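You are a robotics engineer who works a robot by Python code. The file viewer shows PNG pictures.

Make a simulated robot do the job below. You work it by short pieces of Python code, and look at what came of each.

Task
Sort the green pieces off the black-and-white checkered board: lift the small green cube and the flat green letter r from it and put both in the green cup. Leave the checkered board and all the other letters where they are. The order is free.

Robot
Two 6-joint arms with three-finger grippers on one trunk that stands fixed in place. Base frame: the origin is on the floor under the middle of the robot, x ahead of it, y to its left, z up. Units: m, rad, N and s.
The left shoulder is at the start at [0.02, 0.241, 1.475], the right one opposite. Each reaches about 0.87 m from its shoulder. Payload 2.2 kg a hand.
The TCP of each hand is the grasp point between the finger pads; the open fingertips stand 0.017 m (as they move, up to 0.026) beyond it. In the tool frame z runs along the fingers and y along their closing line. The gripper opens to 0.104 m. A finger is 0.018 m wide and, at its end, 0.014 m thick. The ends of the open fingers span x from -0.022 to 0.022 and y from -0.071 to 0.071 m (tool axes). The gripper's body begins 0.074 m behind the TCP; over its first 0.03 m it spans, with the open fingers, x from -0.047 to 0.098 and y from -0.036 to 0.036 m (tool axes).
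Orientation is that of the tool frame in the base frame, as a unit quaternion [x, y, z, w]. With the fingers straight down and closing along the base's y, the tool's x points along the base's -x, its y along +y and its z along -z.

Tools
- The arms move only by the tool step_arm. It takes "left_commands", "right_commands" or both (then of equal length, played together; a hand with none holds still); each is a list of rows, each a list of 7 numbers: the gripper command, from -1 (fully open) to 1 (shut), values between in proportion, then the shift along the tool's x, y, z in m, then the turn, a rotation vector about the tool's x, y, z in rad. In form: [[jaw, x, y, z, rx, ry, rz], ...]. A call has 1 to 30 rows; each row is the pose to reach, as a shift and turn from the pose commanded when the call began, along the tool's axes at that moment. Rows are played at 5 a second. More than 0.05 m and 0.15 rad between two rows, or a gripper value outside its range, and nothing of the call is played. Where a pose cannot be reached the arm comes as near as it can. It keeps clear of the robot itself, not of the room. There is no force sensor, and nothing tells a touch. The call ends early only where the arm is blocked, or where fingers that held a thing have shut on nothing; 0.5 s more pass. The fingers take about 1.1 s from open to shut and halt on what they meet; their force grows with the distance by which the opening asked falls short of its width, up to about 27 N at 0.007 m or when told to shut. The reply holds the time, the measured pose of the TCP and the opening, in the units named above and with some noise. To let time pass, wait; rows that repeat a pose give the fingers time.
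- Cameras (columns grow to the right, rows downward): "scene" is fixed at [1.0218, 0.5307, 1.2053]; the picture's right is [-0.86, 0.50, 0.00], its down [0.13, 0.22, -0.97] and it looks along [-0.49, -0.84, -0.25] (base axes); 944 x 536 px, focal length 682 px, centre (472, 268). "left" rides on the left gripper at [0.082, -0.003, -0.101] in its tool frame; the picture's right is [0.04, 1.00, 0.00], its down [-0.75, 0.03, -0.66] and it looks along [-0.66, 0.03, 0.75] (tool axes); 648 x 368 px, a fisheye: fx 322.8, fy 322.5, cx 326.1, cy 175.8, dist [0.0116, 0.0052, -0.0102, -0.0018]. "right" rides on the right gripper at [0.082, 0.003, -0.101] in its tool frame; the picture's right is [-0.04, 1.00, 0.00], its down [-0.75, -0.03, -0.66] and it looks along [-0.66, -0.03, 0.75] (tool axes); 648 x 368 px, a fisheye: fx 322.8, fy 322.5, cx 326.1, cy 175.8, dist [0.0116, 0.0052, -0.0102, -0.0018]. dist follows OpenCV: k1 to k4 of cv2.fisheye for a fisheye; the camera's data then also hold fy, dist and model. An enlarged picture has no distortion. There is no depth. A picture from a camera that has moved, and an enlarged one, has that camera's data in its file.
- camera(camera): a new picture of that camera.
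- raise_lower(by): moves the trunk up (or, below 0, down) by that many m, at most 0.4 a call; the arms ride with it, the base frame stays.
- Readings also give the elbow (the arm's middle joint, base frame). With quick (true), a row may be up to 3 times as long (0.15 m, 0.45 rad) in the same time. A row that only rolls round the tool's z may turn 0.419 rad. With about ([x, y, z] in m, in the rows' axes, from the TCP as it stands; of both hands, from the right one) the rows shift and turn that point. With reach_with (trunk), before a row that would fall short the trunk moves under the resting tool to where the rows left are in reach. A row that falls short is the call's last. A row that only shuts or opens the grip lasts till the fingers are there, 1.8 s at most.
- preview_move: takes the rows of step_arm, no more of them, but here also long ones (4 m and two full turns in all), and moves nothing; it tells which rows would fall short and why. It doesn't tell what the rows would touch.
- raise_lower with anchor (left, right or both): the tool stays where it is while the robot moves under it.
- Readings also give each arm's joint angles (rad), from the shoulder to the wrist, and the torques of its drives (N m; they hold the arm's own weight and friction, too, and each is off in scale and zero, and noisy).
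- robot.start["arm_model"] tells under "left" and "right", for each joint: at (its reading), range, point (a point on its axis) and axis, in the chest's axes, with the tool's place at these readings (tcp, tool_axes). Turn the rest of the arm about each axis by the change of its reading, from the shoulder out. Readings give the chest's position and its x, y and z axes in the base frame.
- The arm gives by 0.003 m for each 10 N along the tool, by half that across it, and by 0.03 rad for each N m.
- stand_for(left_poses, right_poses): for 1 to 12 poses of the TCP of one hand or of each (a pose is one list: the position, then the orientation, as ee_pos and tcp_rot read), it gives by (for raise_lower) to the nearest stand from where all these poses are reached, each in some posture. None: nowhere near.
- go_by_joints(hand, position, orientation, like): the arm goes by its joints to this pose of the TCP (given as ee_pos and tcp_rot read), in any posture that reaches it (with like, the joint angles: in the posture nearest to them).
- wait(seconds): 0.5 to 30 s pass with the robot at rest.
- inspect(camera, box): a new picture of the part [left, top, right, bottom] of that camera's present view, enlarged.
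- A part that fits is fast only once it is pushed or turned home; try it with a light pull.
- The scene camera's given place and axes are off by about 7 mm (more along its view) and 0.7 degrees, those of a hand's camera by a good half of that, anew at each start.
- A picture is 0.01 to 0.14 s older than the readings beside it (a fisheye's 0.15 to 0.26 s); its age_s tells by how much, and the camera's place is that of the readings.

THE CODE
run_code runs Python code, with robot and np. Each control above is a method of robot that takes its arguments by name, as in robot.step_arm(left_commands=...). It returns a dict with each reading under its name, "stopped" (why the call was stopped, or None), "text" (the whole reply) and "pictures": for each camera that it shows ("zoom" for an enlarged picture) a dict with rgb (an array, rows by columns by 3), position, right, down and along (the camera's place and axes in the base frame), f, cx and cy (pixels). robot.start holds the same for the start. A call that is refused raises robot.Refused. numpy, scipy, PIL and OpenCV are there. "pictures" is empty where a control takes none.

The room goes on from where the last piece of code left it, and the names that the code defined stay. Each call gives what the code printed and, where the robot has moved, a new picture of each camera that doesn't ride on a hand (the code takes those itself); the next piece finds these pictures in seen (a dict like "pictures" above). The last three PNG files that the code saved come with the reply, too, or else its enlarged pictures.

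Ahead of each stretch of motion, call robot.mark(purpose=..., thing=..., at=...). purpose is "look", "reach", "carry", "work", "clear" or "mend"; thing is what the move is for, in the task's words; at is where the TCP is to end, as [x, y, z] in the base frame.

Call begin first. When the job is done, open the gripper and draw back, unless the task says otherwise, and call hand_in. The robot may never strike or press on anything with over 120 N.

Request:
begin()

```text
The code runs in /workdir/runs/start0.
time_s: 0.0
left_ee_pos: [0.627, 0.0359, 1.2341]
left_tcp_rot: [0.0, 1.0, 0.001, 0.0]
left_finger_gap: 0.104
left_joint angles: [1.171, -0.344, 0.0, 0.698, -0.14, -1.887, 0.276]
left_joint torques: [22.92, -2.44, -1.76, 7.16, -0.14, 0.11, 0.04]
left_elbow: [0.332, 0.1272, 1.3757]
right_ee_pos: [0.3865, -0.4119, 1.1669]
right_tcp_rot: [0.0, 1.0, 0.0, 0.001]
right_finger_gap: 0.1042
right_joint angles: [-0.745, 2.381, 0.0, 1.976, 1.983, -0.586, 0.515]
right_joint torques: [13.97, 7.49, -0.16, -3.0, 0.07, 0.07, 0.0]
right_elbow: [0.2111, -0.4785, 1.6359]
trunk travel left (down, up): [-0.667, 0.075]
chest position: [0.0013, 0.0002, 1.4749]
chest axes: [[1.0, 0.0, -0.0017], [0.0, 1.0, 0.0002], [0.0017, -0.0002, 1.0]]
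at 0 s; pictures: scene
```

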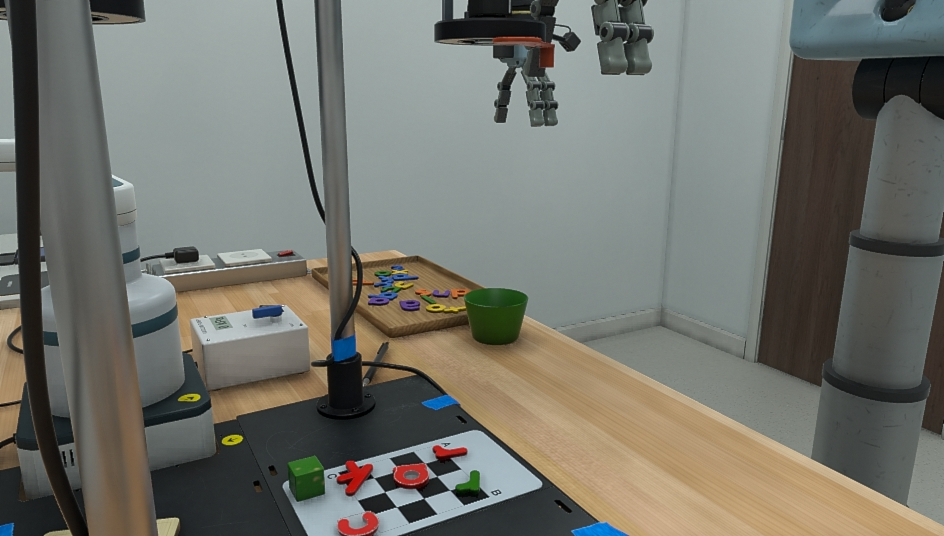

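```python
from PIL import Image
import json
print(robot.start.keys())
print(robot.start['arm_model'])
def save(p,name):
    Image.fromarray(p['rgb']).save(name)
def meta(p):
    return {k:v for k,v in p.items() if k!='rgb'}
S0=robot.start['pictures']['scene']; print(meta(S0))
L0=robot.camera(camera='left')['pictures']['left']; print(meta(L0)); save(L0,'l0.png')
R0=robot.camera(camera='right')['pictures']['right']; print(meta(R0)); save(R0,'r0.png')
Z0=robot.inspect(camera='scene',box=[270,400,560,536])['pictures']['zoom']; print(meta(Z0)); save(Z0,'z0.png')
```

```text
dict_keys(['stopped', 'text', 'time_s', 'left_ee_pos', 'left_tcp_rot', 'left_finger_gap', 'left_joint angles', 'left_joint torques', 'left_elbow', 'right_ee_pos', 'right_tcp_rot', 'right_finger_gap', 'right_joint angles', 'right_joint torques', 'right_elbow', 'trunk travel left (down, up)', 'chest position', 'chest axes', 'pictures', 'arm_model'])
{'left': {'at': [1.17112, -0.34418, 0.0, 0.699, -0.13893, -1.88722, 0.27541], 'range': [[-1.15192, 2.96706], [-0.40143, 2.56563], [0.0, 0.0], [0.03491, 2.51327], [-2.86234, 2.86234], [-2.00713, 2.00713], [-3.00197, 3.00197]], 'point': [[0.0193, 0.1705, 0.0002], [0.0193, 0.2415, 0.0002], [0.1086, 0.2067, -0.0375], [0.3288, 0.1257, -0.0973], [0.4294, 0.0929, -0.0942], [0.6263, 0.0372, -0.0269], [0.6264, 0.0372, -0.0819]], 'axis': [[0.0, -1.0, 0.0002], [0.3887, 0.0002, 0.9214], [0.0, 0.0, 0.0], [-0.3108, -0.9413, 0.1313], [-0.9141, 0.2582, -0.3127], [-0.2718, -0.9624, -0.0003], [-0.0016, 0.0002, 1.0]], 'slides': [False, False, False, False, False, False, False], 'tcp': [0.6267, 0.0372, -0.239], 'tool_axes': [[-1.0, -0.0002, -0.0016], [-0.0002, 1.0, -0.0002], [0.0016, -0.0002, -1.0]]}, 'right': {'at': [-0.74438, 2.37993, 0.0, 1.97589, 1.98217, -0.58608, 0.51417], 'range':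 [[-1.15192, 2.96706], [-0.40143, 2.56563], [0.0, 0.0], [0.03491, 2.51327], [-2.86234, 2.86234], [-2.00713, 2.00713], [-3.00197, 3.00197]], 'point': [[0.0193, -0.1699, 0.0003], [0.0193, -0.2409, 0.0003], [0.0698, -0.312, 0.0551], [0.2099, -0.4777, 0.1625], [0.2814, -0.4695, 0.0849], [0.3855, -0.4109, -0.0944], [0.3856, -0.4109, -0.1494]], 'axis': [[0.0, -1.0, 0.0002], [-0.7358, 0.0001, 0.6772], [0.0, 0.0, 0.0], [0.4674, 0.7238, 0.5077], [0.4831, 0.2719, -0.8323], [0.4918, -0.8707, 0.001], [0.0018, -0.0002, -1.0]], 'slides': [False, False, False, False, False, False, False], 'tcp': [0.3858, -0.411, -0.3066], 'tool_axes': [[-1.0, 0.0, -0.0018], [0.0, 1.0, -0.0002], [0.0018, -0.0002, -1.0]]}}
{'position': array([1.0218, 0.5307, 1.2053]), 'right': array([-0.8637,  0.5041,  0.    ]), 'down': array([ 0.1282,  0.2197, -0.9671]), 'along': array([-0.4875, -0.8352, -0.2544]), 'f': 681.6, 'cx': 472.0, 'cy': 268.0, 'age_s': 0.023}
{'position': array([0.5453, 0.0352, 1.3354]), 'right': array([-4.010e-02,  9.992e-01,  7.000e-04]), 'down': array([0.7544, 0.0298, 0.6556]), 'along': array([ 0.6551,  0.0269, -0.755 ]), 'f': 322.8, 'cx': 326.1, 'cy': 175.8, 'fy': 322.5, 'dist': array([ 0.0116,  0.0052, -0.0102, -0.0018]), 'model': 'fisheye', 'age_s': 0.2}
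{'position': array([ 0.3044, -0.4084,  1.2672]), 'right': array([ 4.100e-02,  9.992e-01, -7.000e-04]), 'down': array([ 0.7539, -0.0304,  0.6562]), 'along': array([ 0.6556, -0.0275, -0.7546]), 'f': 322.8, 'cx': 326.1, 'cy': 175.8, 'fy': 322.5, 'dist': array([ 0.0116,  0.0052, -0.0102, -0.0018]), 'model': 'fisheye', 'age_s': 0.177}
{'position': array([1.0218, 0.5307, 1.2053]), 'right': array([-0.8637,  0.5041,  0.    ]), 'down': array([ 0.1282,  0.2197, -0.9671]), 'along': array([-0.4875, -0.8352, -0.2544]), 'f': 2218.6, 'cx': 657.5, 'cy': -336.4, 'age_s': 0.023}
at 0 s; pictures: l0.png, r0.png, z0.png
```

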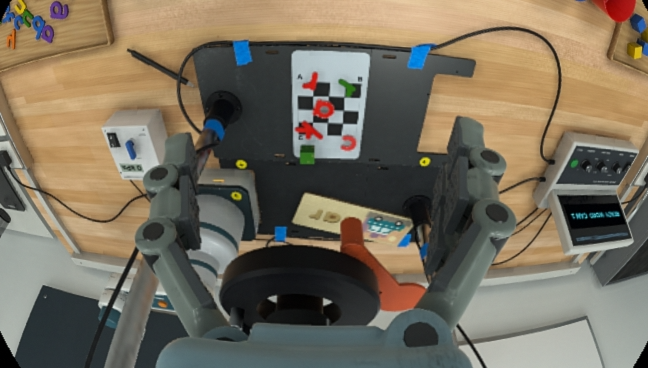

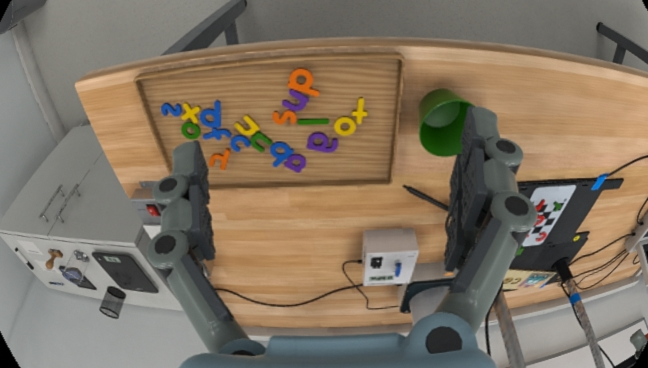

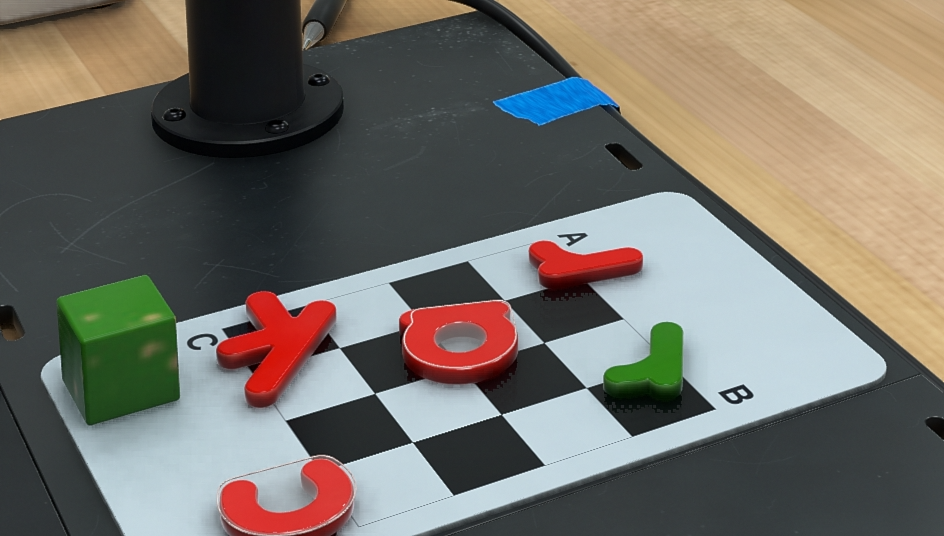

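```python
ZL=robot.inspect(camera='left',box=[270,40,390,175])['pictures']['zoom']; print(meta(ZL)); save(ZL,'zl.png'); print(ZL['rgb'].shape)
Z1=robot.inspect(camera='scene',box=[400,0,700,170])['pictures']['zoom']; print(meta(Z1)); save(Z1,'z1.png')
ZL2=robot.inspect(camera='left',box=[150,150,500,368])['pictures']['zoom']; print(meta(ZL2)); save(ZL2,'zl2.png')
```

```text
{'position': array([0.5453, 0.0352, 1.3354]), 'right': array([-4.010e-02,  9.992e-01,  7.000e-04]), 'down': array([0.7544, 0.0298, 0.6556]), 'along': array([ 0.6551,  0.0269, -0.755 ]), 'f': 1438.9, 'cx': 304.5, 'cy': 651.7, 'age_s': 0.2}
(648, 648, 3)
{'position': array([1.0218, 0.5307, 1.2053]), 'right': array([-0.8637,  0.5041,  0.    ]), 'down': array([ 0.1282,  0.2197, -0.9671]), 'along': array([-0.4875, -0.8352, -0.2544]), 'f': 2144.6, 'cx': 226.6, 'cy': 843.3, 'age_s': 0.023}
{'position': array([0.5453, 0.0352, 1.3354]), 'right': array([-4.010e-02,  9.992e-01,  7.000e-04]), 'down': array([0.7544, 0.0298, 0.6556]), 'along': array([ 0.6551,  0.0269, -0.755 ]), 'f': 467.4, 'cx': 326.5, 'cy': 166.2, 'age_s': 0.2}
at 0 s; pictures: zl.png, z1.png, zl2.png
```

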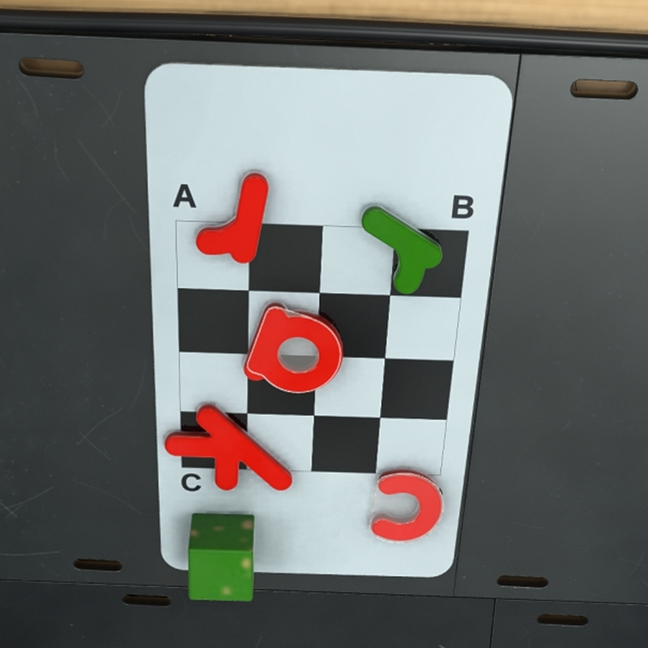

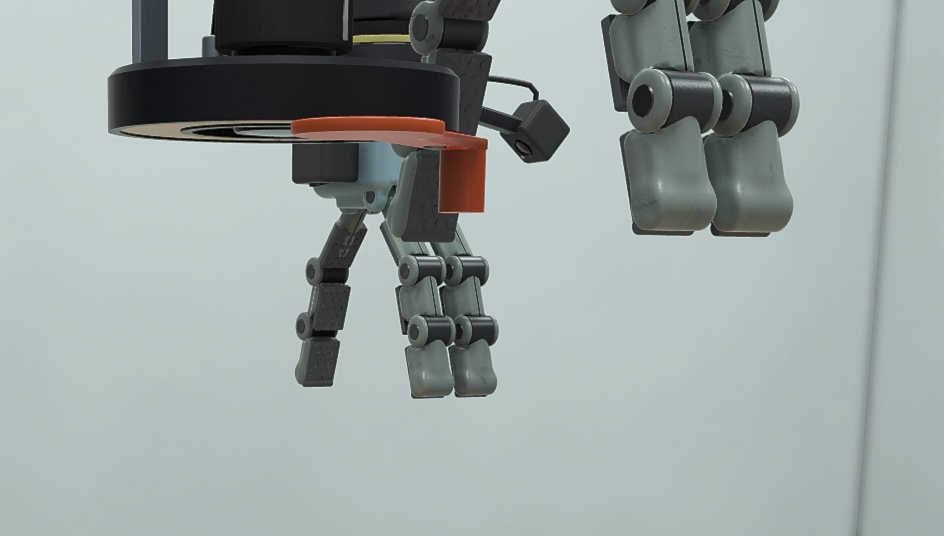

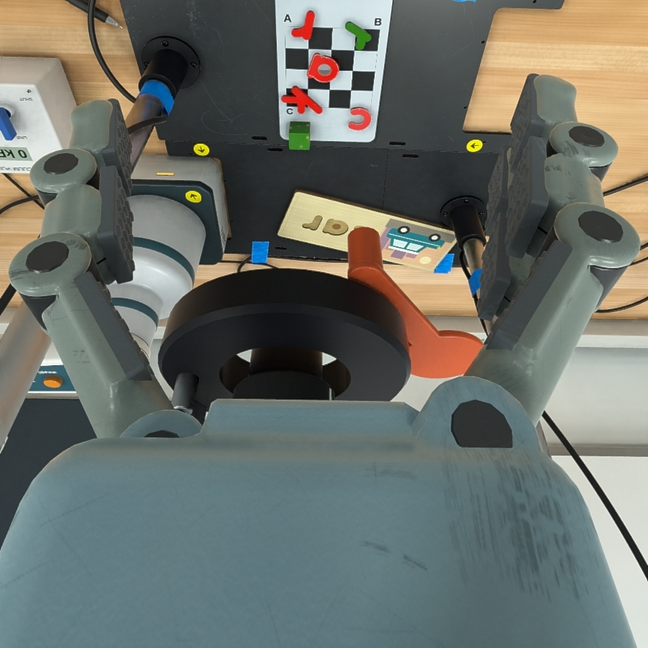

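```python
import cv2
def ray(p,u,v):
    if p.get('model')=='fisheye':
        K=np.array([[p['f'],0,p['cx']],[0,p['fy'],p['cy']],[0,0,1]])
        x,y=cv2.fisheye.undistortPoints(np.array([[[u,v]]],float),K,np.array(p['dist'],float))[0,0]
    else:
        x=(u-p['cx'])/p['f']; y=(v-p['cy'])/p['f']
    d=x*np.array(p['right'])+y*np.array(p['down'])+np.array(p['along'])
    return np.array(p['position'],float),d/np.linalg.norm(d)
def tri(*obs):
    A=np.zeros((3,3));b=np.zeros(3);rs=[]
    for p,u,v in obs:
        o,d=ray(p,u,v);M=np.eye(3)-np.outer(d,d);A+=M;b+=M@o;rs.append((o,M))
    X=np.linalg.solve(A,b)
    return X,max(np.linalg.norm(M@(X-o)) for o,M in rs)
def onz(p,u,v,z):
    o,d=ray(p,u,v);return o+d*(z-o[2])/d[2]
def proj(p,X):
    r=np.array(X)-p['position'];c=np.array([r@p['right'],r@p['down'],r@p['along']])
    if p.get('model')=='fisheye':
        rr=np.hypot(c[0],c[1]);th=np.arctan2(rr,c[2]);k=p['dist']
        td=th*(1+k[0]*th**2+k[1]*th**4+k[2]*th**6+k[3]*th**8)
        return np.array([p['cx']+p['f']*td*c[0]/rr,p['cy']+p['fy']*td*c[1]/rr])
    return np.array([p['cx']+p['f']*c[0]/c[2],p['cy']+p['f']*c[1]/c[2]])
np.set_printoptions(precision=4,suppress=True)
pairs=[((468,231),(715,408)),((441,474),(359,525)),((322,226),(623,319)),((319,293),(545,342)),((461,297),(632,436)),((178,288),(467,261)),((179,351),(390,284)),((447,419),(454,494)),((454,360),(544,464)),((380,417),(413,443)),((312,471),(288,420))]
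for a,b in pairs: print(a,tri((ZL,*a),(Z0,*b)))
print('cube top')
for a,b in [((189,548),(148,276)),((253,549),(177,320)),((252,601),(81,340)),((190,599),(56,298))]: print(tri((ZL,*a),(Z0,*b)))
print('cube bottom',tri((ZL,254,515),(Z0,180,399)))
print('r')
for a,b in [((375,218),(667,331)),((407,282),(619,378)),((431,256),(666,377))]: print(tri((ZL,*a),(Z0,*b)))
ZC=robot.inspect(camera='scene',box=[430,270,570,355])['pictures']['zoom']; save(ZC,'zc.png')
ZR=robot.inspect(camera='right',box=[395,70,505,175])['pictures']['zoom']; save(ZR,'zr.png')
ZL3=robot.inspect(camera='left',box=[320,60,380,120])['pictures']['zoom']; save(ZL3,'zl3.png')
```

```text
(468, 231) (array([0.7544, 0.1002, 0.8731]), np.float64(0.0010517435288860013))
(441, 474) (array([0.8529, 0.1005, 0.8742]), np.float64(0.0003216860804244742))
(322, 226) (array([0.7542, 0.0508, 0.8732]), np.float64(0.001378623541510957))
(319, 293) (array([0.7786, 0.0509, 0.8737]), np.float64(0.0013781262654632969))
(461, 297) (array([0.779 , 0.1003, 0.8732]), np.float64(0.0008175801426730733))
(178, 288) (array([0.7786, 0.0017, 0.874 ]), np.float64(0.001365008946394424))
(179, 351) (array([0.803 , 0.0017, 0.8739]), np.float64(0.0015601349386235868))
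(447, 419) (array([0.8284, 0.1004, 0.8739]), np.float64(0.0005782171186399679))
(454, 360) (array([0.8038, 0.1004, 0.8736]), np.float64(0.0005639043334274703))
(380, 417) (array([0.8284, 0.0756, 0.8736]), np.float64(0.000879855726062562))
(312, 471) (array([0.8525, 0.0514, 0.8746]), np.float64(0.0010855411559047706))
cube top
(array([0.873 , 0.0056, 0.8987]), np.float64(0.001024946291150201))
(array([0.873 , 0.0297, 0.8981]), np.float64(0.0009195791951436051))
(array([0.8974, 0.0296, 0.8997]), np.float64(0.0005732073111592097))
(array([0.8973, 0.0056, 0.8994]), np.float64(0.0008667617654884068))
cube bottom (array([0.8735, 0.0295, 0.8753]), np.float64(0.0009907925940734975))
r
(array([0.7496, 0.0679, 0.8768]), np.float64(0.0008191332922571459))
(array([0.772 , 0.0807, 0.8768]), np.float64(0.0010791535902390046))
(array([0.7618, 0.0879, 0.8777]), np.float64(0.0009533836553096232))
at 0 s; pictures: zc.png, zr.png, zl3.png
```

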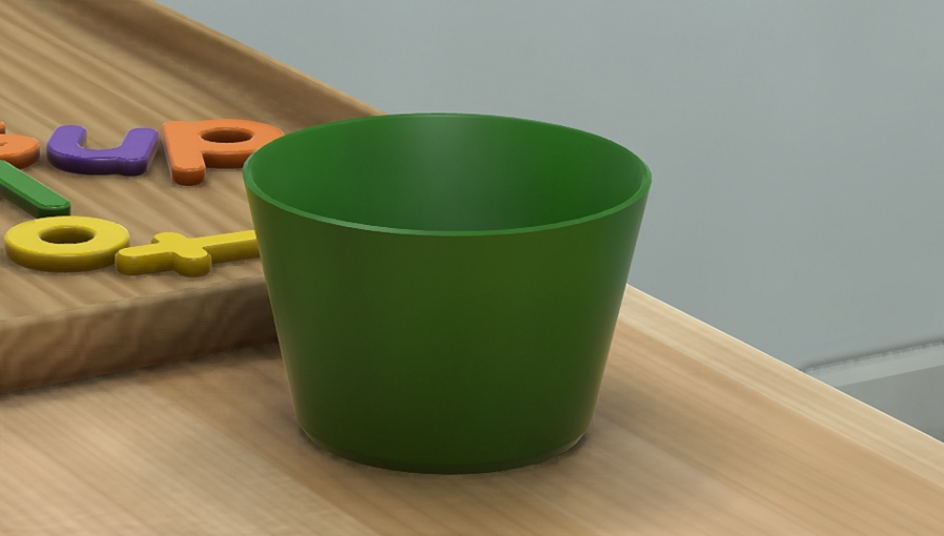

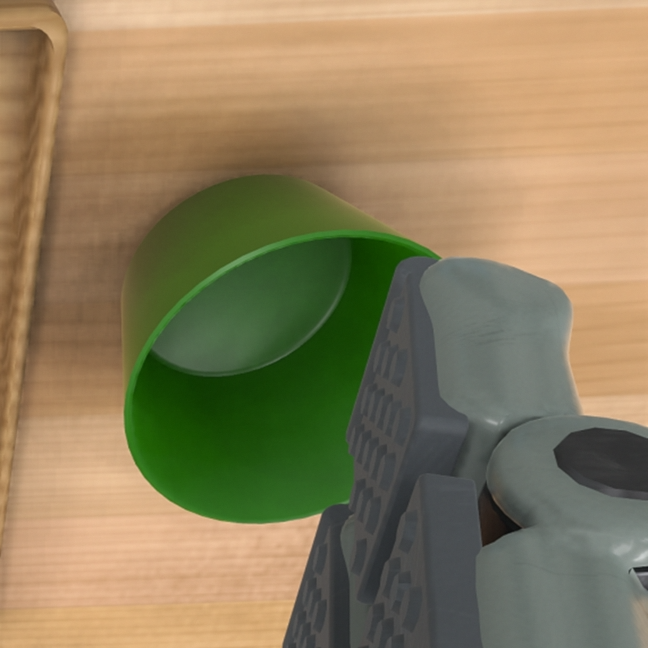

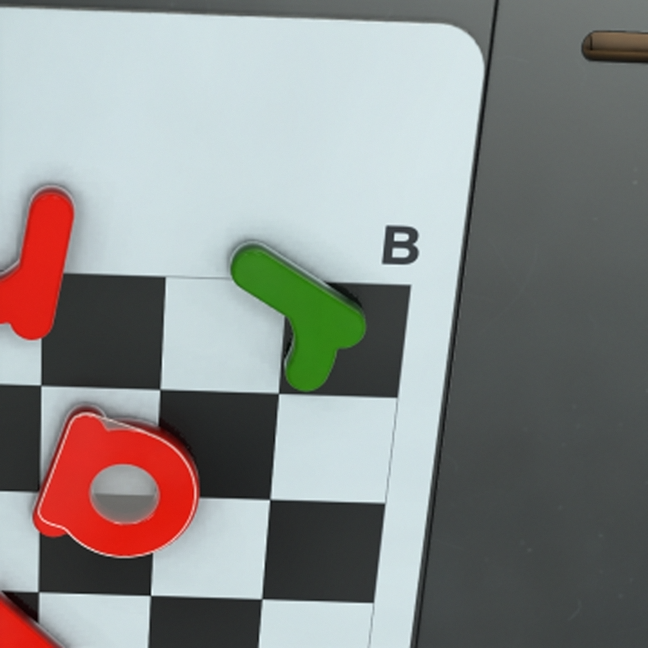

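```python
from scipy.optimize import least_squares
# cup rim fit
def circ_res(par,obs):
    cx,cy,cz,r=par;out=[]
    for p,u,v in obs:
        X=onz(p,u,v,cz);out.append(np.hypot(X[0]-cx,X[1]-cy)-r)
    return out
def circ_px(par,obs):
    cx,cy,cz,r=par;t=np.linspace(0,2*np.pi,1440)
    P=np.stack([cx+r*np.cos(t),cy+r*np.sin(t),cz+0*t],1);out=[];cache={}
    for p,u,v in obs:
        if id(p) not in cache: cache[id(p)]=np.array([proj(p,x) for x in P])
        q=cache[id(p)];d=np.hypot(q[:,0]-u,q[:,1]-v);i=d.argmin();tt=q[(i+1)%1439]-q[(i-1)%1439];tt/=np.linalg.norm(tt)
        out.append((tt[0]*(v-q[i,1])-tt[1]*(u-q[i,0]))/p['f'])
    return out
obs=[(ZC,243,175),(ZC,652,180),(ZC,440,112),(ZC,450,236),(ZC,300,216),(ZC,600,218),(ZC,320,124),(ZC,570,128),(ZR,124,415),(ZR,250,523),(ZR,340,231),(ZR,200,283),(ZR,150,480),(ZR,420,246)]
f=least_squares(circ_px,[0.55,-0.2,0.93,0.04],args=(obs,));print('cup rim',f.x,np.array(f.fun))
obs=[(ZC,445,474),(ZC,330,451),(ZC,560,452),(ZR,265,175),(ZR,180,205),(ZR,135,255)]
f2=least_squares(lambda q:circ_px([f.x[0],f.x[1],q[0],q[1]],obs),[0.87,0.03]);print('cup base',f2.x,f2.fun)
# ring bottom
obs=[(Z1,108,131),(Z1,280,142),(Z1,200,121),(ZL2,285,269),(ZL2,200,286),(ZL2,370,288),(ZL2,172,315),(ZL2,402,320)]
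f3=least_squares(circ_px,[0.75,0.03,1.25,0.05],args=(obs,));print('ring',f3.x,f3.fun)
print('orange tip',tri((Z1,462,212),(ZL2,364,232)))
print('pole1 base',tri((S0,346,403),(ZL2,170,62)), tri((S0,344,348),(ZL2,155,97)))
print('pole2 base',onz(ZL2,463,215,0.873))
for z in [0.873]:
    for uv in [(146,63),(513,76),(453,578),(162,570)]: print('board',onz(ZL,*uv,z))
from scipy.spatial.transform import Rotation as Rot
qd=[0,1,0,0]
print(robot.stand_for(left_poses=[[0.885,0.018,0.888]+qd,[0.76,0.08,0.888]+qd,[f.x[0],f.x[1],0.97]+qd])['text'])
print(robot.stand_for(left_poses=[[0.76,0.08,0.888]+qd,[f.x[0],f.x[1],0.97]+qd])['text'])
print(robot.stand_for(right_poses=[[0.885,0.018,0.888]+qd,[0.76,0.08,0.888]+qd,[f.x[0],f.x[1],0.97]+qd])['text'])
```

```text
cup rim [ 0.5315 -0.2498  0.9208  0.0456] [-0.0035  0.0044  0.      0.0009 -0.0003  0.0024 -0.0008  0.0004  0.0013
  0.0003 -0.0011  0.0002 -0.0001 -0.0016]
cup base [0.8609 0.0321] [ 0.0004 -0.0014  0.002  -0.0004 -0.0008  0.0008]
ring [0.7144 0.0273 1.2429 0.0446] [ 0.0009 -0.0005  0.0009 -0.0012  0.0005  0.0008  0.     -0.0002]
orange tip (array([0.6729, 0.0544, 1.2229]), np.float64(0.0008289183039886713))
pole1 base (array([ 0.799 , -0.1241,  0.8763]), np.float64(0.001187323833403338)) (array([ 0.8001, -0.1217,  0.942 ]), np.float64(0.0027216995663133015))
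pole2 base [1.0318 0.252  0.873 ]
board [ 0.7038 -0.0079  0.873 ]
board [0.7032 0.1078 0.873 ]
board [0.9044 0.1106 0.873 ]
board [ 0.9049 -0.0078  0.873 ]
by: None
by: None
by: None
at 0 s; pictures: scene
```

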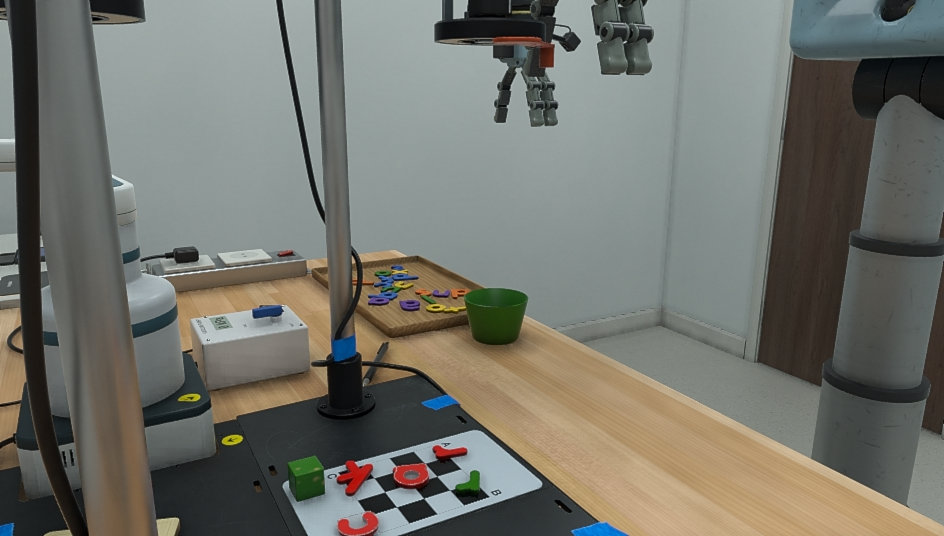

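```python
def ori(tilt,yaw=0,roll=0):
    # tilt: fingers lean from straight down toward heading yaw (deg); roll about tool z
    R=Rot.from_euler('z',yaw,degrees=True)*Rot.from_euler('y',-tilt,degrees=True)*Rot.from_quat([0,1,0,0])*Rot.from_euler('z',roll,degrees=True)
    return R
print(ori(30).as_matrix())
cube=[0.885,0.0177,0.887]; rr=[0.76,0.08,0.885]; cup=[0.5315,-0.25,0.96]
for name,P in [('cube',cube),('r',rr),('cup',cup)]:
    for hand in ['left','right']:
        out=[]
        for t in [0,15,30,45,60,75]:
            r=robot.stand_for(**{hand+'_poses':[list(P)+list(ori(t).as_quat())]})
            out.append((t,r['text']))
        print(name,hand,out)
print(r.keys())
```

```text
[[-0.866  0.     0.5  ]
 [ 0.     1.     0.   ]
 [-0.5    0.    -0.866]]
cube left [(0, 'by: None'), (15, 'by: None'), (30, 'by: None'), (45, 'by: None'), (60, 'by: None'), (75, 'by: None')]
cube right [(0, 'by: None'), (15, 'by: None'), (30, 'by: None'), (45, 'by: None'), (60, 'by: None'), (75, 'by: None')]
r left [(0, 'by: None'), (15, 'by: None'), (30, 'by: -0.5'), (45, 'by: -0.3'), (60, 'by: None'), (75, 'by: None')]
r right [(0, 'by: None'), (15, 'by: None'), (30, 'by: None'), (45, 'by: None'), (60, 'by: None'), (75, 'by: None')]
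cup left [(0, 'by: None'), (15, 'by: None'), (30, 'by: None'), (45, 'by: None'), (60, 'by: None'), (75, 'by: None')]
cup right [(0, 'by: -0.1'), (15, 'by: -0.1'), (30, 'by: 0.0'), (45, 'by: 0.0'), (60, 'by: 0.0'), (75, 'by: -0.1')]
dict_keys(['stopped', 'text', 'by', 'pictures'])
at 0 s; pictures: scene
```

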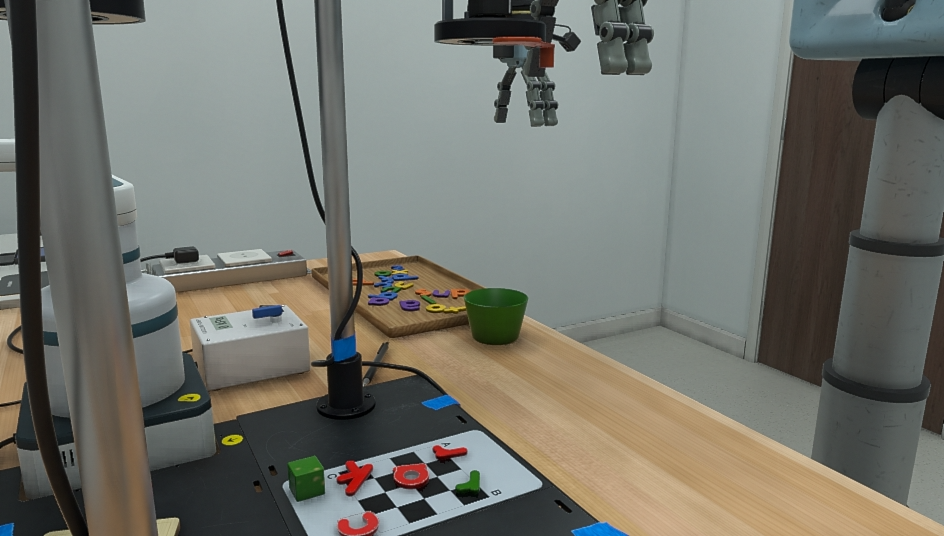

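```python
import time
def sf(hand,P,R):
    return robot.stand_for(**{hand+'_poses':[[float(v) for v in list(P)+list(R.as_quat())]]})['by']
t0=time.time()
for tilt in [0,45]:
  for z in [0.3,0.5,0.6,0.7,0.8,0.887,1.0,1.2]:
    best=None
    for x in np.arange(1.1,0.55,-0.02):
        b=sf('left',[x,0.241,z],ori(tilt))
        if b is not None: best=(round(x,3),b);break
    print(tilt,z,best,round(time.time()-t0,1))
```

```text
0 0.3 (np.float64(0.62), -0.6) 1.0
0 0.5 (np.float64(0.72), -0.6) 1.8
0 0.6 (np.float64(0.74), -0.6) 2.6
0 0.7 (np.float64(0.7), -0.5) 3.5
0 0.8 (np.float64(0.68), -0.4) 4.4
0 0.887 (np.float64(0.66), -0.3) 5.4
0 1.0 (np.float64(0.64), -0.2) 6.4
0 1.2 (np.float64(0.64), 0.0) 7.5
45 0.3 (np.float64(0.72), -0.6) 8.3
45 0.5 (np.float64(0.84), -0.6) 8.9
45 0.6 (np.float64(0.88), -0.6) 9.3
45 0.7 (np.float64(0.88), -0.6) 9.8
45 0.8 (np.float64(0.88), -0.6) 10.3
45 0.887 (np.float64(0.86), -0.6) 11.0
45 1.0 (np.float64(0.82), -0.4) 11.6
45 1.2 (np.float64(0.8), -0.1) 12.3
at 0 s; pictures: scene
```

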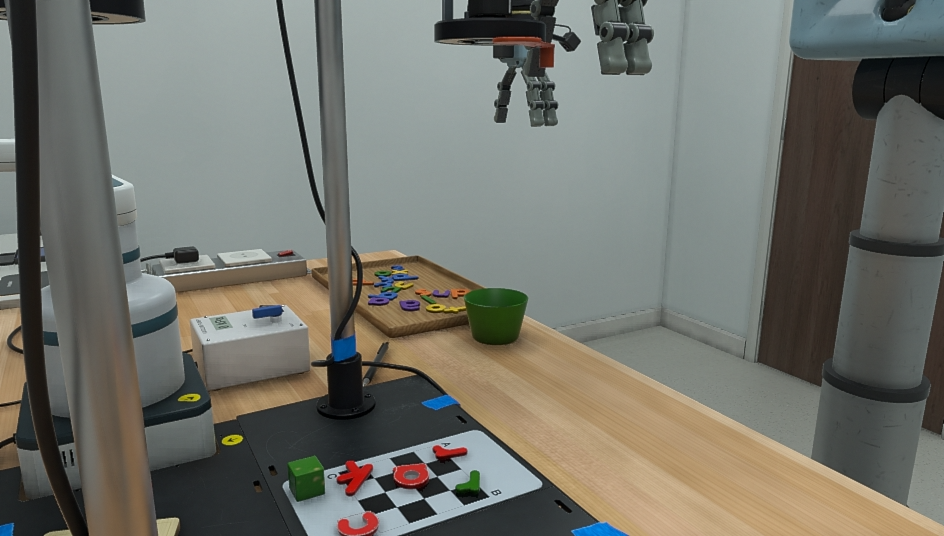

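```python
AM=robot.start['arm_model']
def fk(hand,q,full=False):
    m=AM[hand];T=np.eye(4);pts=[];Ts=[]
    for i in range(7):
        a=np.array(m['axis'][i]);p=np.array(m['point'][i])
        pts.append(T[:3,:3]@p+T[:3,3])
        if np.linalg.norm(a)>0.5:
            R=Rot.from_rotvec(a/np.linalg.norm(a)*(q[i]-m['at'][i])).as_matrix()
            M=np.eye(4);M[:3,:3]=R;M[:3,3]=p-R@p;T=T@M
        Ts.append(T.copy())
    P=T[:3,:3]@np.array(m['tcp'])+T[:3,3];R=T[:3,:3]@np.array(m['tool_axes']).T
    return (P,R,np.array(pts)) if full else (P,R)
for h in ['left','right']:
    P,R,pts=fk(h,[0]*7,True);print(h,P,'\n',R,'\n',pts)
for q4 in [0.035,0.1,0.2,0.3,0.4,0.5,0.7]:
    P,R,pts=fk('left',[0,0,0,q4,0,0,0],True);print(q4,np.linalg.norm(pts[5]-pts[1]))
LT=0.2121
res={}
for b in [0,-0.1,-0.2,-0.3,-0.4,-0.5,-0.6]:
    ptsb=[]
    c=np.array([0.05,0.241,1.475+b])
    for ang in [-70,-55,-40,-25,-12]:
        d=np.array([np.cos(np.radians(ang)),0,np.sin(np.radians(ang))]);R=ori(90+ang-35);zt=R.as_matrix()[:,2]
        lo,hi=0.5,0.9
        for i in range(9):
            m=(lo+hi)/2;r=sf('left',c+d*m+zt*LT,R)
            if r is not None and r>=b-1e-6: lo=m
            else: hi=m
        ptsb.append(c+d*lo)
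    ptsb=np.array(ptsb);res[b]=ptsb
    f=least_squares(lambda q:np.hypot(ptsb[:,0]-q[0],ptsb[:,2]-q[1])-q[2],[0,1.475+b,0.65]);print(b,f.x,f.fun)
```

```text
left [ 0.0197  0.2413 -0.8719] 
 [[-1.      0.      0.0003]
 [ 0.      1.     -0.0002]
 [-0.0003 -0.0002 -1.    ]] 
 [[ 0.0193  0.1705  0.0002]
 [ 0.0193  0.2415  0.0002]
 [ 0.0193  0.2414 -0.1028]
 [ 0.0499  0.2415 -0.343 ]
 [ 0.0195  0.2414 -0.4444]
 [ 0.0196  0.2413 -0.6598]
 [ 0.0196  0.2413 -0.7148]]
right [ 0.0196 -0.2411 -0.8719] 
 [[-1.     -0.0001  0.0004]
 [-0.0001  1.     -0.0002]
 [-0.0004 -0.0002 -1.    ]] 
 [[ 0.0193 -0.1699  0.0003]
 [ 0.0193 -0.2409  0.0003]
 [ 0.0194 -0.2409 -0.1027]
 [ 0.0499 -0.241  -0.3429]
 [ 0.0195 -0.241  -0.4443]
 [ 0.0196 -0.241  -0.6597]
 [ 0.0196 -0.241  -0.7147]]
0.035 0.6609570452357276
0.1 0.6622143534860673
0.2 0.6627848927950197
0.3 0.6617014194769797
0.4 0.6589666544869088
0.5 0.6545874660893503
0.7 0.6409439214721792
0 [0.0233 1.4729 0.532 ] [-0.      0.     -0.0001  0.0001 -0.    ]
-0.1 [0.0222 1.3751 0.5352] [ 0.      0.     -0.0003  0.0003 -0.0001]
-0.2 [0.0283 1.2739 0.5342] [-0.0001  0.0003 -0.0001 -0.0001  0.0001]
-0.3 [0.0402 1.1724 0.5339] [-0.0001  0.0001  0.0001 -0.0003  0.0002]
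-0.4 [0.0571 1.073  0.5364] [-0.      0.0001 -0.0001  0.0001 -0.    ]
-0.5 [0.1776 0.9116 0.43  ] [-0.0037  0.0081 -0.0031 -0.0044  0.0031]
-0.6 [0.3743 0.6962 0.3429] [-0.014   0.0329 -0.0148 -0.0193  0.0153]
at 0 s; pictures: scene
```

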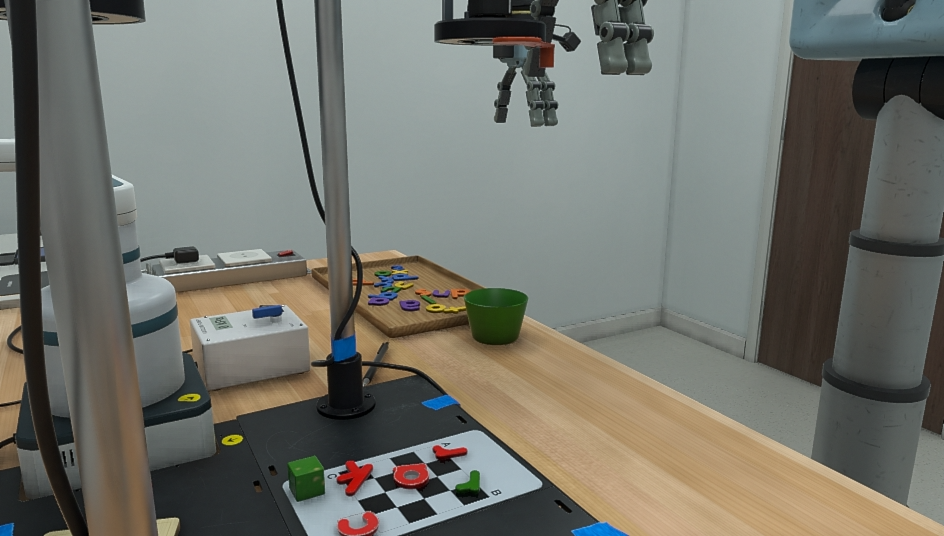

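```python
ptsb=[]
c=np.array([0.1,0.241,0.875])
for ang in [-70,-55,-40,-25,-12,0,10,20,30,40]:
    d=np.array([np.cos(np.radians(ang)),0,np.sin(np.radians(ang))]);R=ori(90+min(ang,0)-45);zt=R.as_matrix()[:,2]
    lo,hi=0.5,1.1;bb=None
    for i in range(10):
        m=(lo+hi)/2;r=sf('left',c+d*m+zt*LT,R)
        if r is not None: lo=m;bb=r
        else: hi=m
    ptsb.append(c+d*lo);print(ang,c+d*lo,bb)
ptsb=np.array(ptsb)[:6]
f=least_squares(lambda q:np.hypot(ptsb[:,0]-q[0],ptsb[:,2]-q[1])-q[2],[0,0.9,0.65]);print(f.x,f.fun)
st=robot.start
def row(P0,R0,P,R,jaw=-1):
    return [float(jaw)]+[float(v) for v in R0.inv().apply(np.array(P)-np.array(P0))]+[float(v) for v in (R0.inv()*R).as_rotvec()]
for hand,yaw in [('left',-16),('right',19)]:
    P0=st[hand+'_ee_pos'];Rr=Rot.from_quat(st[hand+'_tcp_rot'])
    for t in [40,50,60,70]:
        r=robot.preview_move(**{hand+'_commands':[row(P0,Rr,cube,ori(t,yaw))]})
        print(hand,t,sf(hand,cube,ori(t,yaw)),r['text'])
```

```text
-70 [0.271  0.241  0.4052] None
-55 [0.4698 0.241  0.3469] -0.6
-40 [0.5952 0.241  0.4594] -0.6
-25 [0.687  0.241  0.6013] -0.6
-12 [0.7329 0.241  0.7405] -0.6
0 [0.7459 0.241  0.875 ] -0.6
10 [0.7344 0.241  0.9869] -0.6
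20 [0.7036 0.241  1.0947] -0.6
30 [0.6726 0.241  1.2056] -0.4
40 [0.6536 0.241  1.3395] -0.2
[0.3573 0.7601 0.3874] [-0.022   0.0409 -0.004  -0.0215 -0.0113  0.0178]
left 40 None left hand would fall short: row 1 (row 1: the arm is stretched; short by 0.36 m and 0.611 rad; no clear posture reaches the last pose from here; with reach_with the robot looks for a place from which the rows are in reach)
left 50 None left hand would fall short: row 1 (row 1: the arm is stretched; short by 0.34 m and 0.716 rad; the last pose is in reach with the trunk moved by -0.55 m; with reach_with the robot looks for a place from which the rows are in reach)
left 60 -0.6 left hand would fall short: row 1 (row 1: the arm is stretched; short by 0.312 m and 0.768 rad; the last pose is in reach with the trunk moved by -0.45 m; with reach_with the robot looks for a place from which the rows are in reach)
left 70 -0.6 left hand would fall short: row 1 (row 1: the arm is stretched; short by 0.279 m and 0.803 rad; the last pose is in reach with the trunk moved by -0.45 m; with reach_with the robot looks for a place from which the rows are in reach)
right 40 None right hand would fall short: row 1 (row 1: joint 2 at its end (1 is at the shoulder); short by 0.669 m and 0.716 rad; no clear posture reaches the last pose from here; with reach_with the robot looks for a place from which the rows are in reach)
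right 50 None right hand would fall short: row 1 (row 1: joint 2 at its end (1 is at the shoulder); short by 0.667 m and 0.855 rad; no clear posture reaches the last pose from here; with reach_with the robot looks for a place from which the rows are in reach)
right 60 None right hand would fall short: row 1 (row 1: joint 2 at its end (1 is at the shoulder); short by 0.664 m and 1.012 rad; the last pose is in reach with the trunk moved by -0.5 m; with reach_with the robot looks for a place from which the rows are in reach)
right 70 -0.6 right hand would fall short: row 1 (row 1: joint 2 at its end (1 is at the shoulder); short by 0.662 m and 1.152 rad; the last pose is in reach with the trunk moved by -0.45 m; with reach_with the robot looks for a place from which the rows are in reach)
at 0 s; pictures: scene
```

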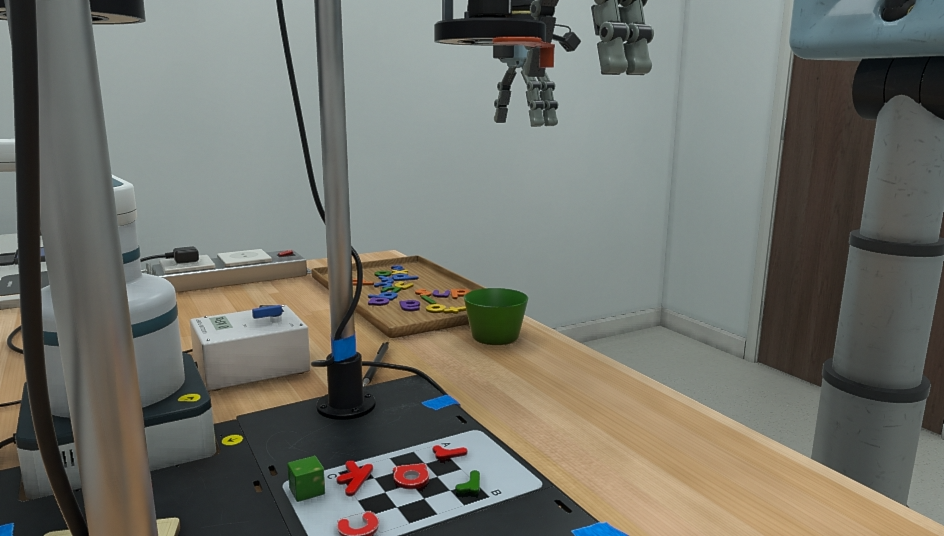

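```python
Zr=robot.inspect(camera='scene',box=[430,460,510,505])['pictures']['zoom']; save(Zr,'a.png');print(meta(Zr))
Zf=robot.inspect(camera='scene',box=[575,28,675,84])['pictures']['zoom']; save(Zf,'b.png');print(meta(Zf))
Zg=robot.inspect(camera='left',box=[430,105,520,195])['pictures']['zoom']
Zh=robot.inspect(camera='left',box=[130,120,220,210])['pictures']['zoom']
Image.fromarray(np.hstack([Zh['rgb'],Zg['rgb']])).save('c.png')
for uv in [(200,52),(300,42),(400,39),(500,46),(600,60)]: print('edge',onz(R0,*uv,0.861))
```

```text
{'position': array([1.0218, 0.5307, 1.2053]), 'right': array([-0.8637,  0.5041,  0.    ]), 'down': array([ 0.1282,  0.2197, -0.9671]), 'along': array([-0.4875, -0.8352, -0.2544]), 'f': 8042.4, 'cx': 495.6, 'cy': -2263.1, 'age_s': 0.023}
{'position': array([1.0218, 0.5307, 1.2053]), 'right': array([-0.8637,  0.5041,  0.    ]), 'down': array([ 0.1282,  0.2197, -0.9671]), 'along': array([-0.4875, -0.8352, -0.2544]), 'f': 6433.9, 'cx': -972.3, 'cy': 2269.3, 'age_s': 0.023}
edge [ 0.429  -0.5842  0.861 ]
edge [ 0.429  -0.4473  0.861 ]
edge [ 0.4274 -0.3184  0.861 ]
edge [ 0.4282 -0.1722  0.861 ]
edge [0.4248 0.034  0.861 ]
at 0 s; pictures: a.png, b.png, c.png
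```

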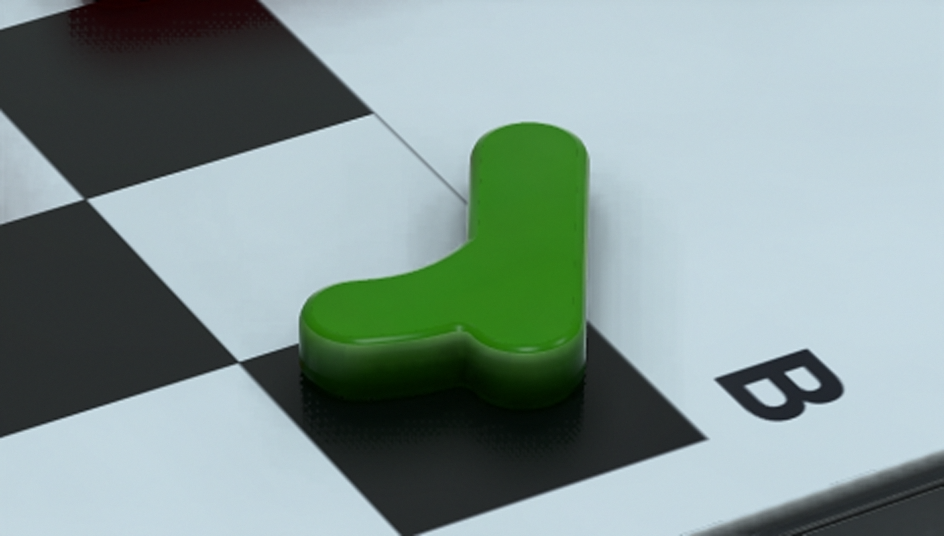

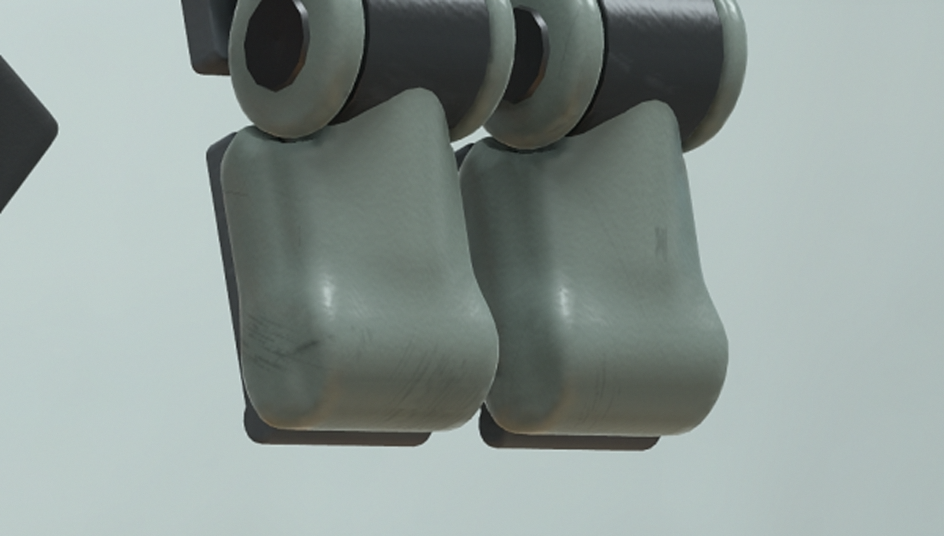

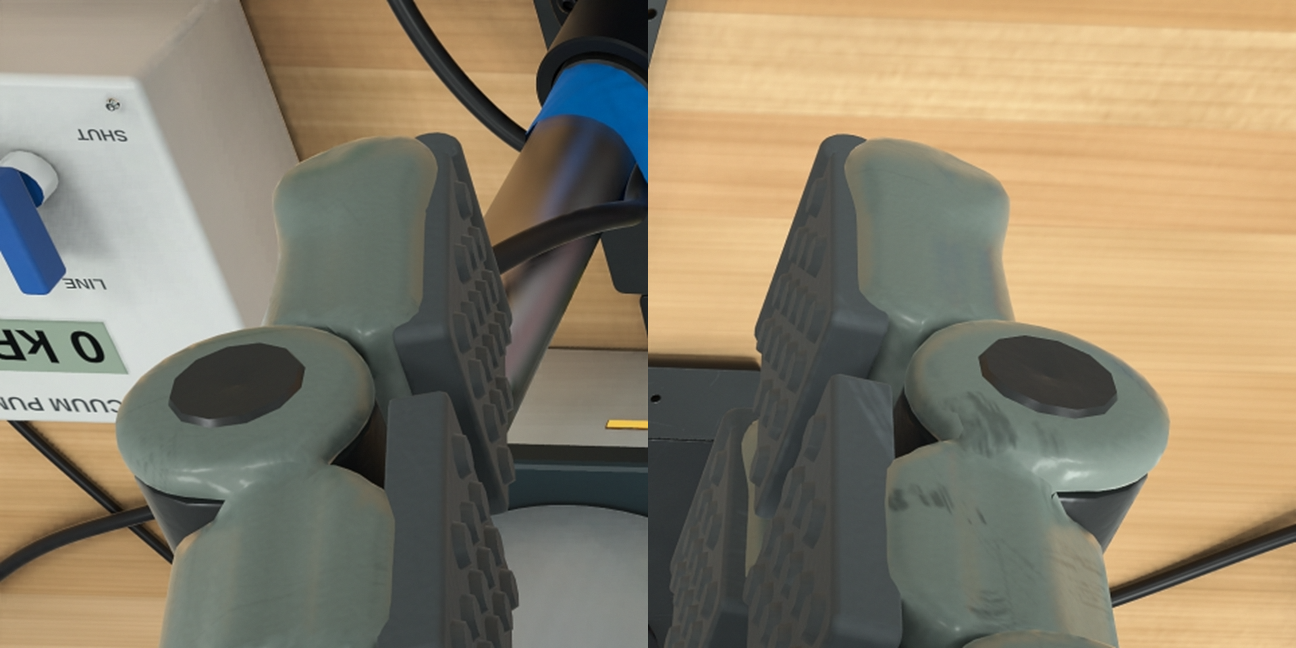

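```python
def chest_of(st): return np.array(st['chest position']),np.array(st['chest axes']).T
def chest_by(b):
    dx=np.interp(-b,[0,0.1,0.2,0.3,0.4,0.5,0.6,0.667],[0,0.0005,0.006,0.018,0.036,0.061,0.095,0.125]);p=np.arcsin(dx/0.27)
    R=Rot.from_euler('y',p).as_matrix();sh=np.array([0.0206+dx,0,1.475+b])
    return sh-R@[0.0193,0,0],R
def fkw(hand,q,ch):
    P,R,pts=fk(hand,q,True);return ch[0]+ch[1]@P,Rot.from_matrix(ch[1]@R),ch[0]+pts@ch[1].T
IDX=[0,1,3,4,5,6]
def ik(hand,P,R,ch,q0):
    rg=np.array(AM[hand]['range'])[IDX].copy();rg[2,0]=0.19
    def mk(x): q=np.zeros(7);q[IDX]=x;return q
    def f(x):
        p,r,_=fkw(hand,mk(x),ch);return np.r_[p-P,0.2*(r*R.inv()).as_rotvec()]
    s=least_squares(f,np.clip(np.array(q0)[IDX],rg[:,0]+1e-3,rg[:,1]-1e-3),bounds=(rg[:,0],rg[:,1]))
    return mk(s.x),np.linalg.norm(s.fun)
ch0=chest_of(st);q0=np.array(st['left_joint angles'])
print(fkw('left',q0,ch0)[0],st['left_ee_pos'])
P0=np.array(st['left_ee_pos']);R0q=Rot.from_quat(st['left_tcp_rot'])
off=P0-fkw('left',q0,ch0)[0]
for q4 in [0.5,0.4,0.3,0.2]:
    P,R,pts=fkw('left',[1.45,-0.22,0,q4,0,-1.6,1.2],ch0)
    print(q4,robot.preview_move(left_commands=[row(P0,R0q,P+off,R)])['text'])
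for e in [0.003,0.006,0.012]:
    print(e,robot.preview_move(left_commands=[row(P0,R0q,P+off+[e,0,0],R)])['text'])
for y in [-0.20,-0.21,-0.22,-0.225,-0.23,-0.24]:
    P=np.array([0.5315,y,0.95+0.19]);R=ori(85,-90,180)
    print(y,ik('left',P,R,ch0,[1,-0.35,0,0.5,1.5,-1.2,1.5]),robot.preview_move(left_commands=[row(P0,R0q,P,R)])['text'])
print('cap',tri((Z1,368,122),(ZL2,450,353)),onz(ZL2,488,350,1.243))
```

```text
[0.6276 0.0378 1.2344] [0.627, 0.0359, 1.2341]
0.5 every row is in reach
0.4 every row is in reach
0.3 every row is in reach
0.2 every row is in reach
0.003 left hand would fall short: row 1 (row 1: the arm is stretched; short by 0.004 m and 0.052 rad; no clear posture reaches the last pose from here; it does with the tool turned by [-0.14, -0.209, 0.0] rad about the base axes; with reach_with the robot looks for a place from which the rows are in reach)
0.006 left hand would fall short: row 1 (row 1: the arm is stretched; short by 0.012 m and 0.14 rad; no clear posture reaches the last pose from here; it does with the tool turned by [-0.297, -0.436, 0.0] rad about the base axes; with reach_with the robot looks for a place from which the rows are in reach)
0.012 left hand would fall short: row 1 (row 1: the arm is stretched; short by 0.024 m and 0.279 rad; no clear posture reaches the last pose from here; it does with the tool turned by [-0.297, -0.436, 0.0] rad about the base axes; with reach_with the robot looks for a place from which the rows are in reach)
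-0.2 (array([ 0.6741, -0.3865,  0.    ,  0.6658,  1.2345, -1.2541,  1.4036]), np.float64(9.12685895190509e-10)) left hand would fall short: row 1 (row 1: the arm is stretched; short by 0.206 m and 1.571 rad; no clear posture reaches the last pose from here; with reach_with the robot looks for a place from which the rows are in reach)
-0.21 (array([ 0.6974, -0.3987,  0.    ,  0.6172,  1.2413, -1.231 ,  1.3817]), np.float64(1.399768250448855e-08)) left hand would fall short: row 1 (row 1: the arm is stretched; short by 0.214 m and 1.571 rad; no clear posture reaches the last pose from here; with reach_with the robot looks for a place from which the rows are in reach)
-0.22 (array([ 0.7596, -0.4014,  0.    ,  0.4952,  1.2862, -1.2081,  1.3193]), np.float64(0.0036010212114598915)) left hand would fall short: row 1 (row 1: the arm is stretched; short by 0.227 m and 1.606 rad; no clear posture reaches the last pose from here; with reach_with the robot looks for a place from which the rows are in reach)
-0.225 (array([ 0.813 , -0.4014,  0.    ,  0.3919,  1.3268, -1.1924,  1.2648]), np.float64(0.005698230614565988)) left hand would fall short: row 1 (row 1: the arm is stretched; short by 0.231 m and 1.606 rad; no clear posture reaches the last pose from here; with reach_with the robot looks for a place from which the rows are in reach)
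-0.23 (array([ 0.9179, -0.4014,  0.    ,  0.19  ,  1.4089, -1.1641,  1.1553]), np.float64(0.0069111196313580295)) left hand would fall short: row 1 (row 1: the arm is stretched; short by 0.234 m and 1.606 rad; no clear posture reaches the last pose from here; with reach_with the robot looks for a place from which the rows are in reach)
-0.24 (array([ 0.9166, -0.4014,  0.    ,  0.19  ,  1.4129, -1.164 ,  1.1524]), np.float64(0.013894970682399163)) left hand would fall short: row 1 (row 1: the arm is stretched; short by 0.248 m and 1.641 rad; no clear posture reaches the last pose from here; with reach_with the robot looks for a place from which the rows are in reach)
cap (array([0.7284, 0.0937, 1.2404]), np.float64(0.0003373216582139327)) [0.7197 0.1066 1.243 ]
at 0 s; pictures: scene
```

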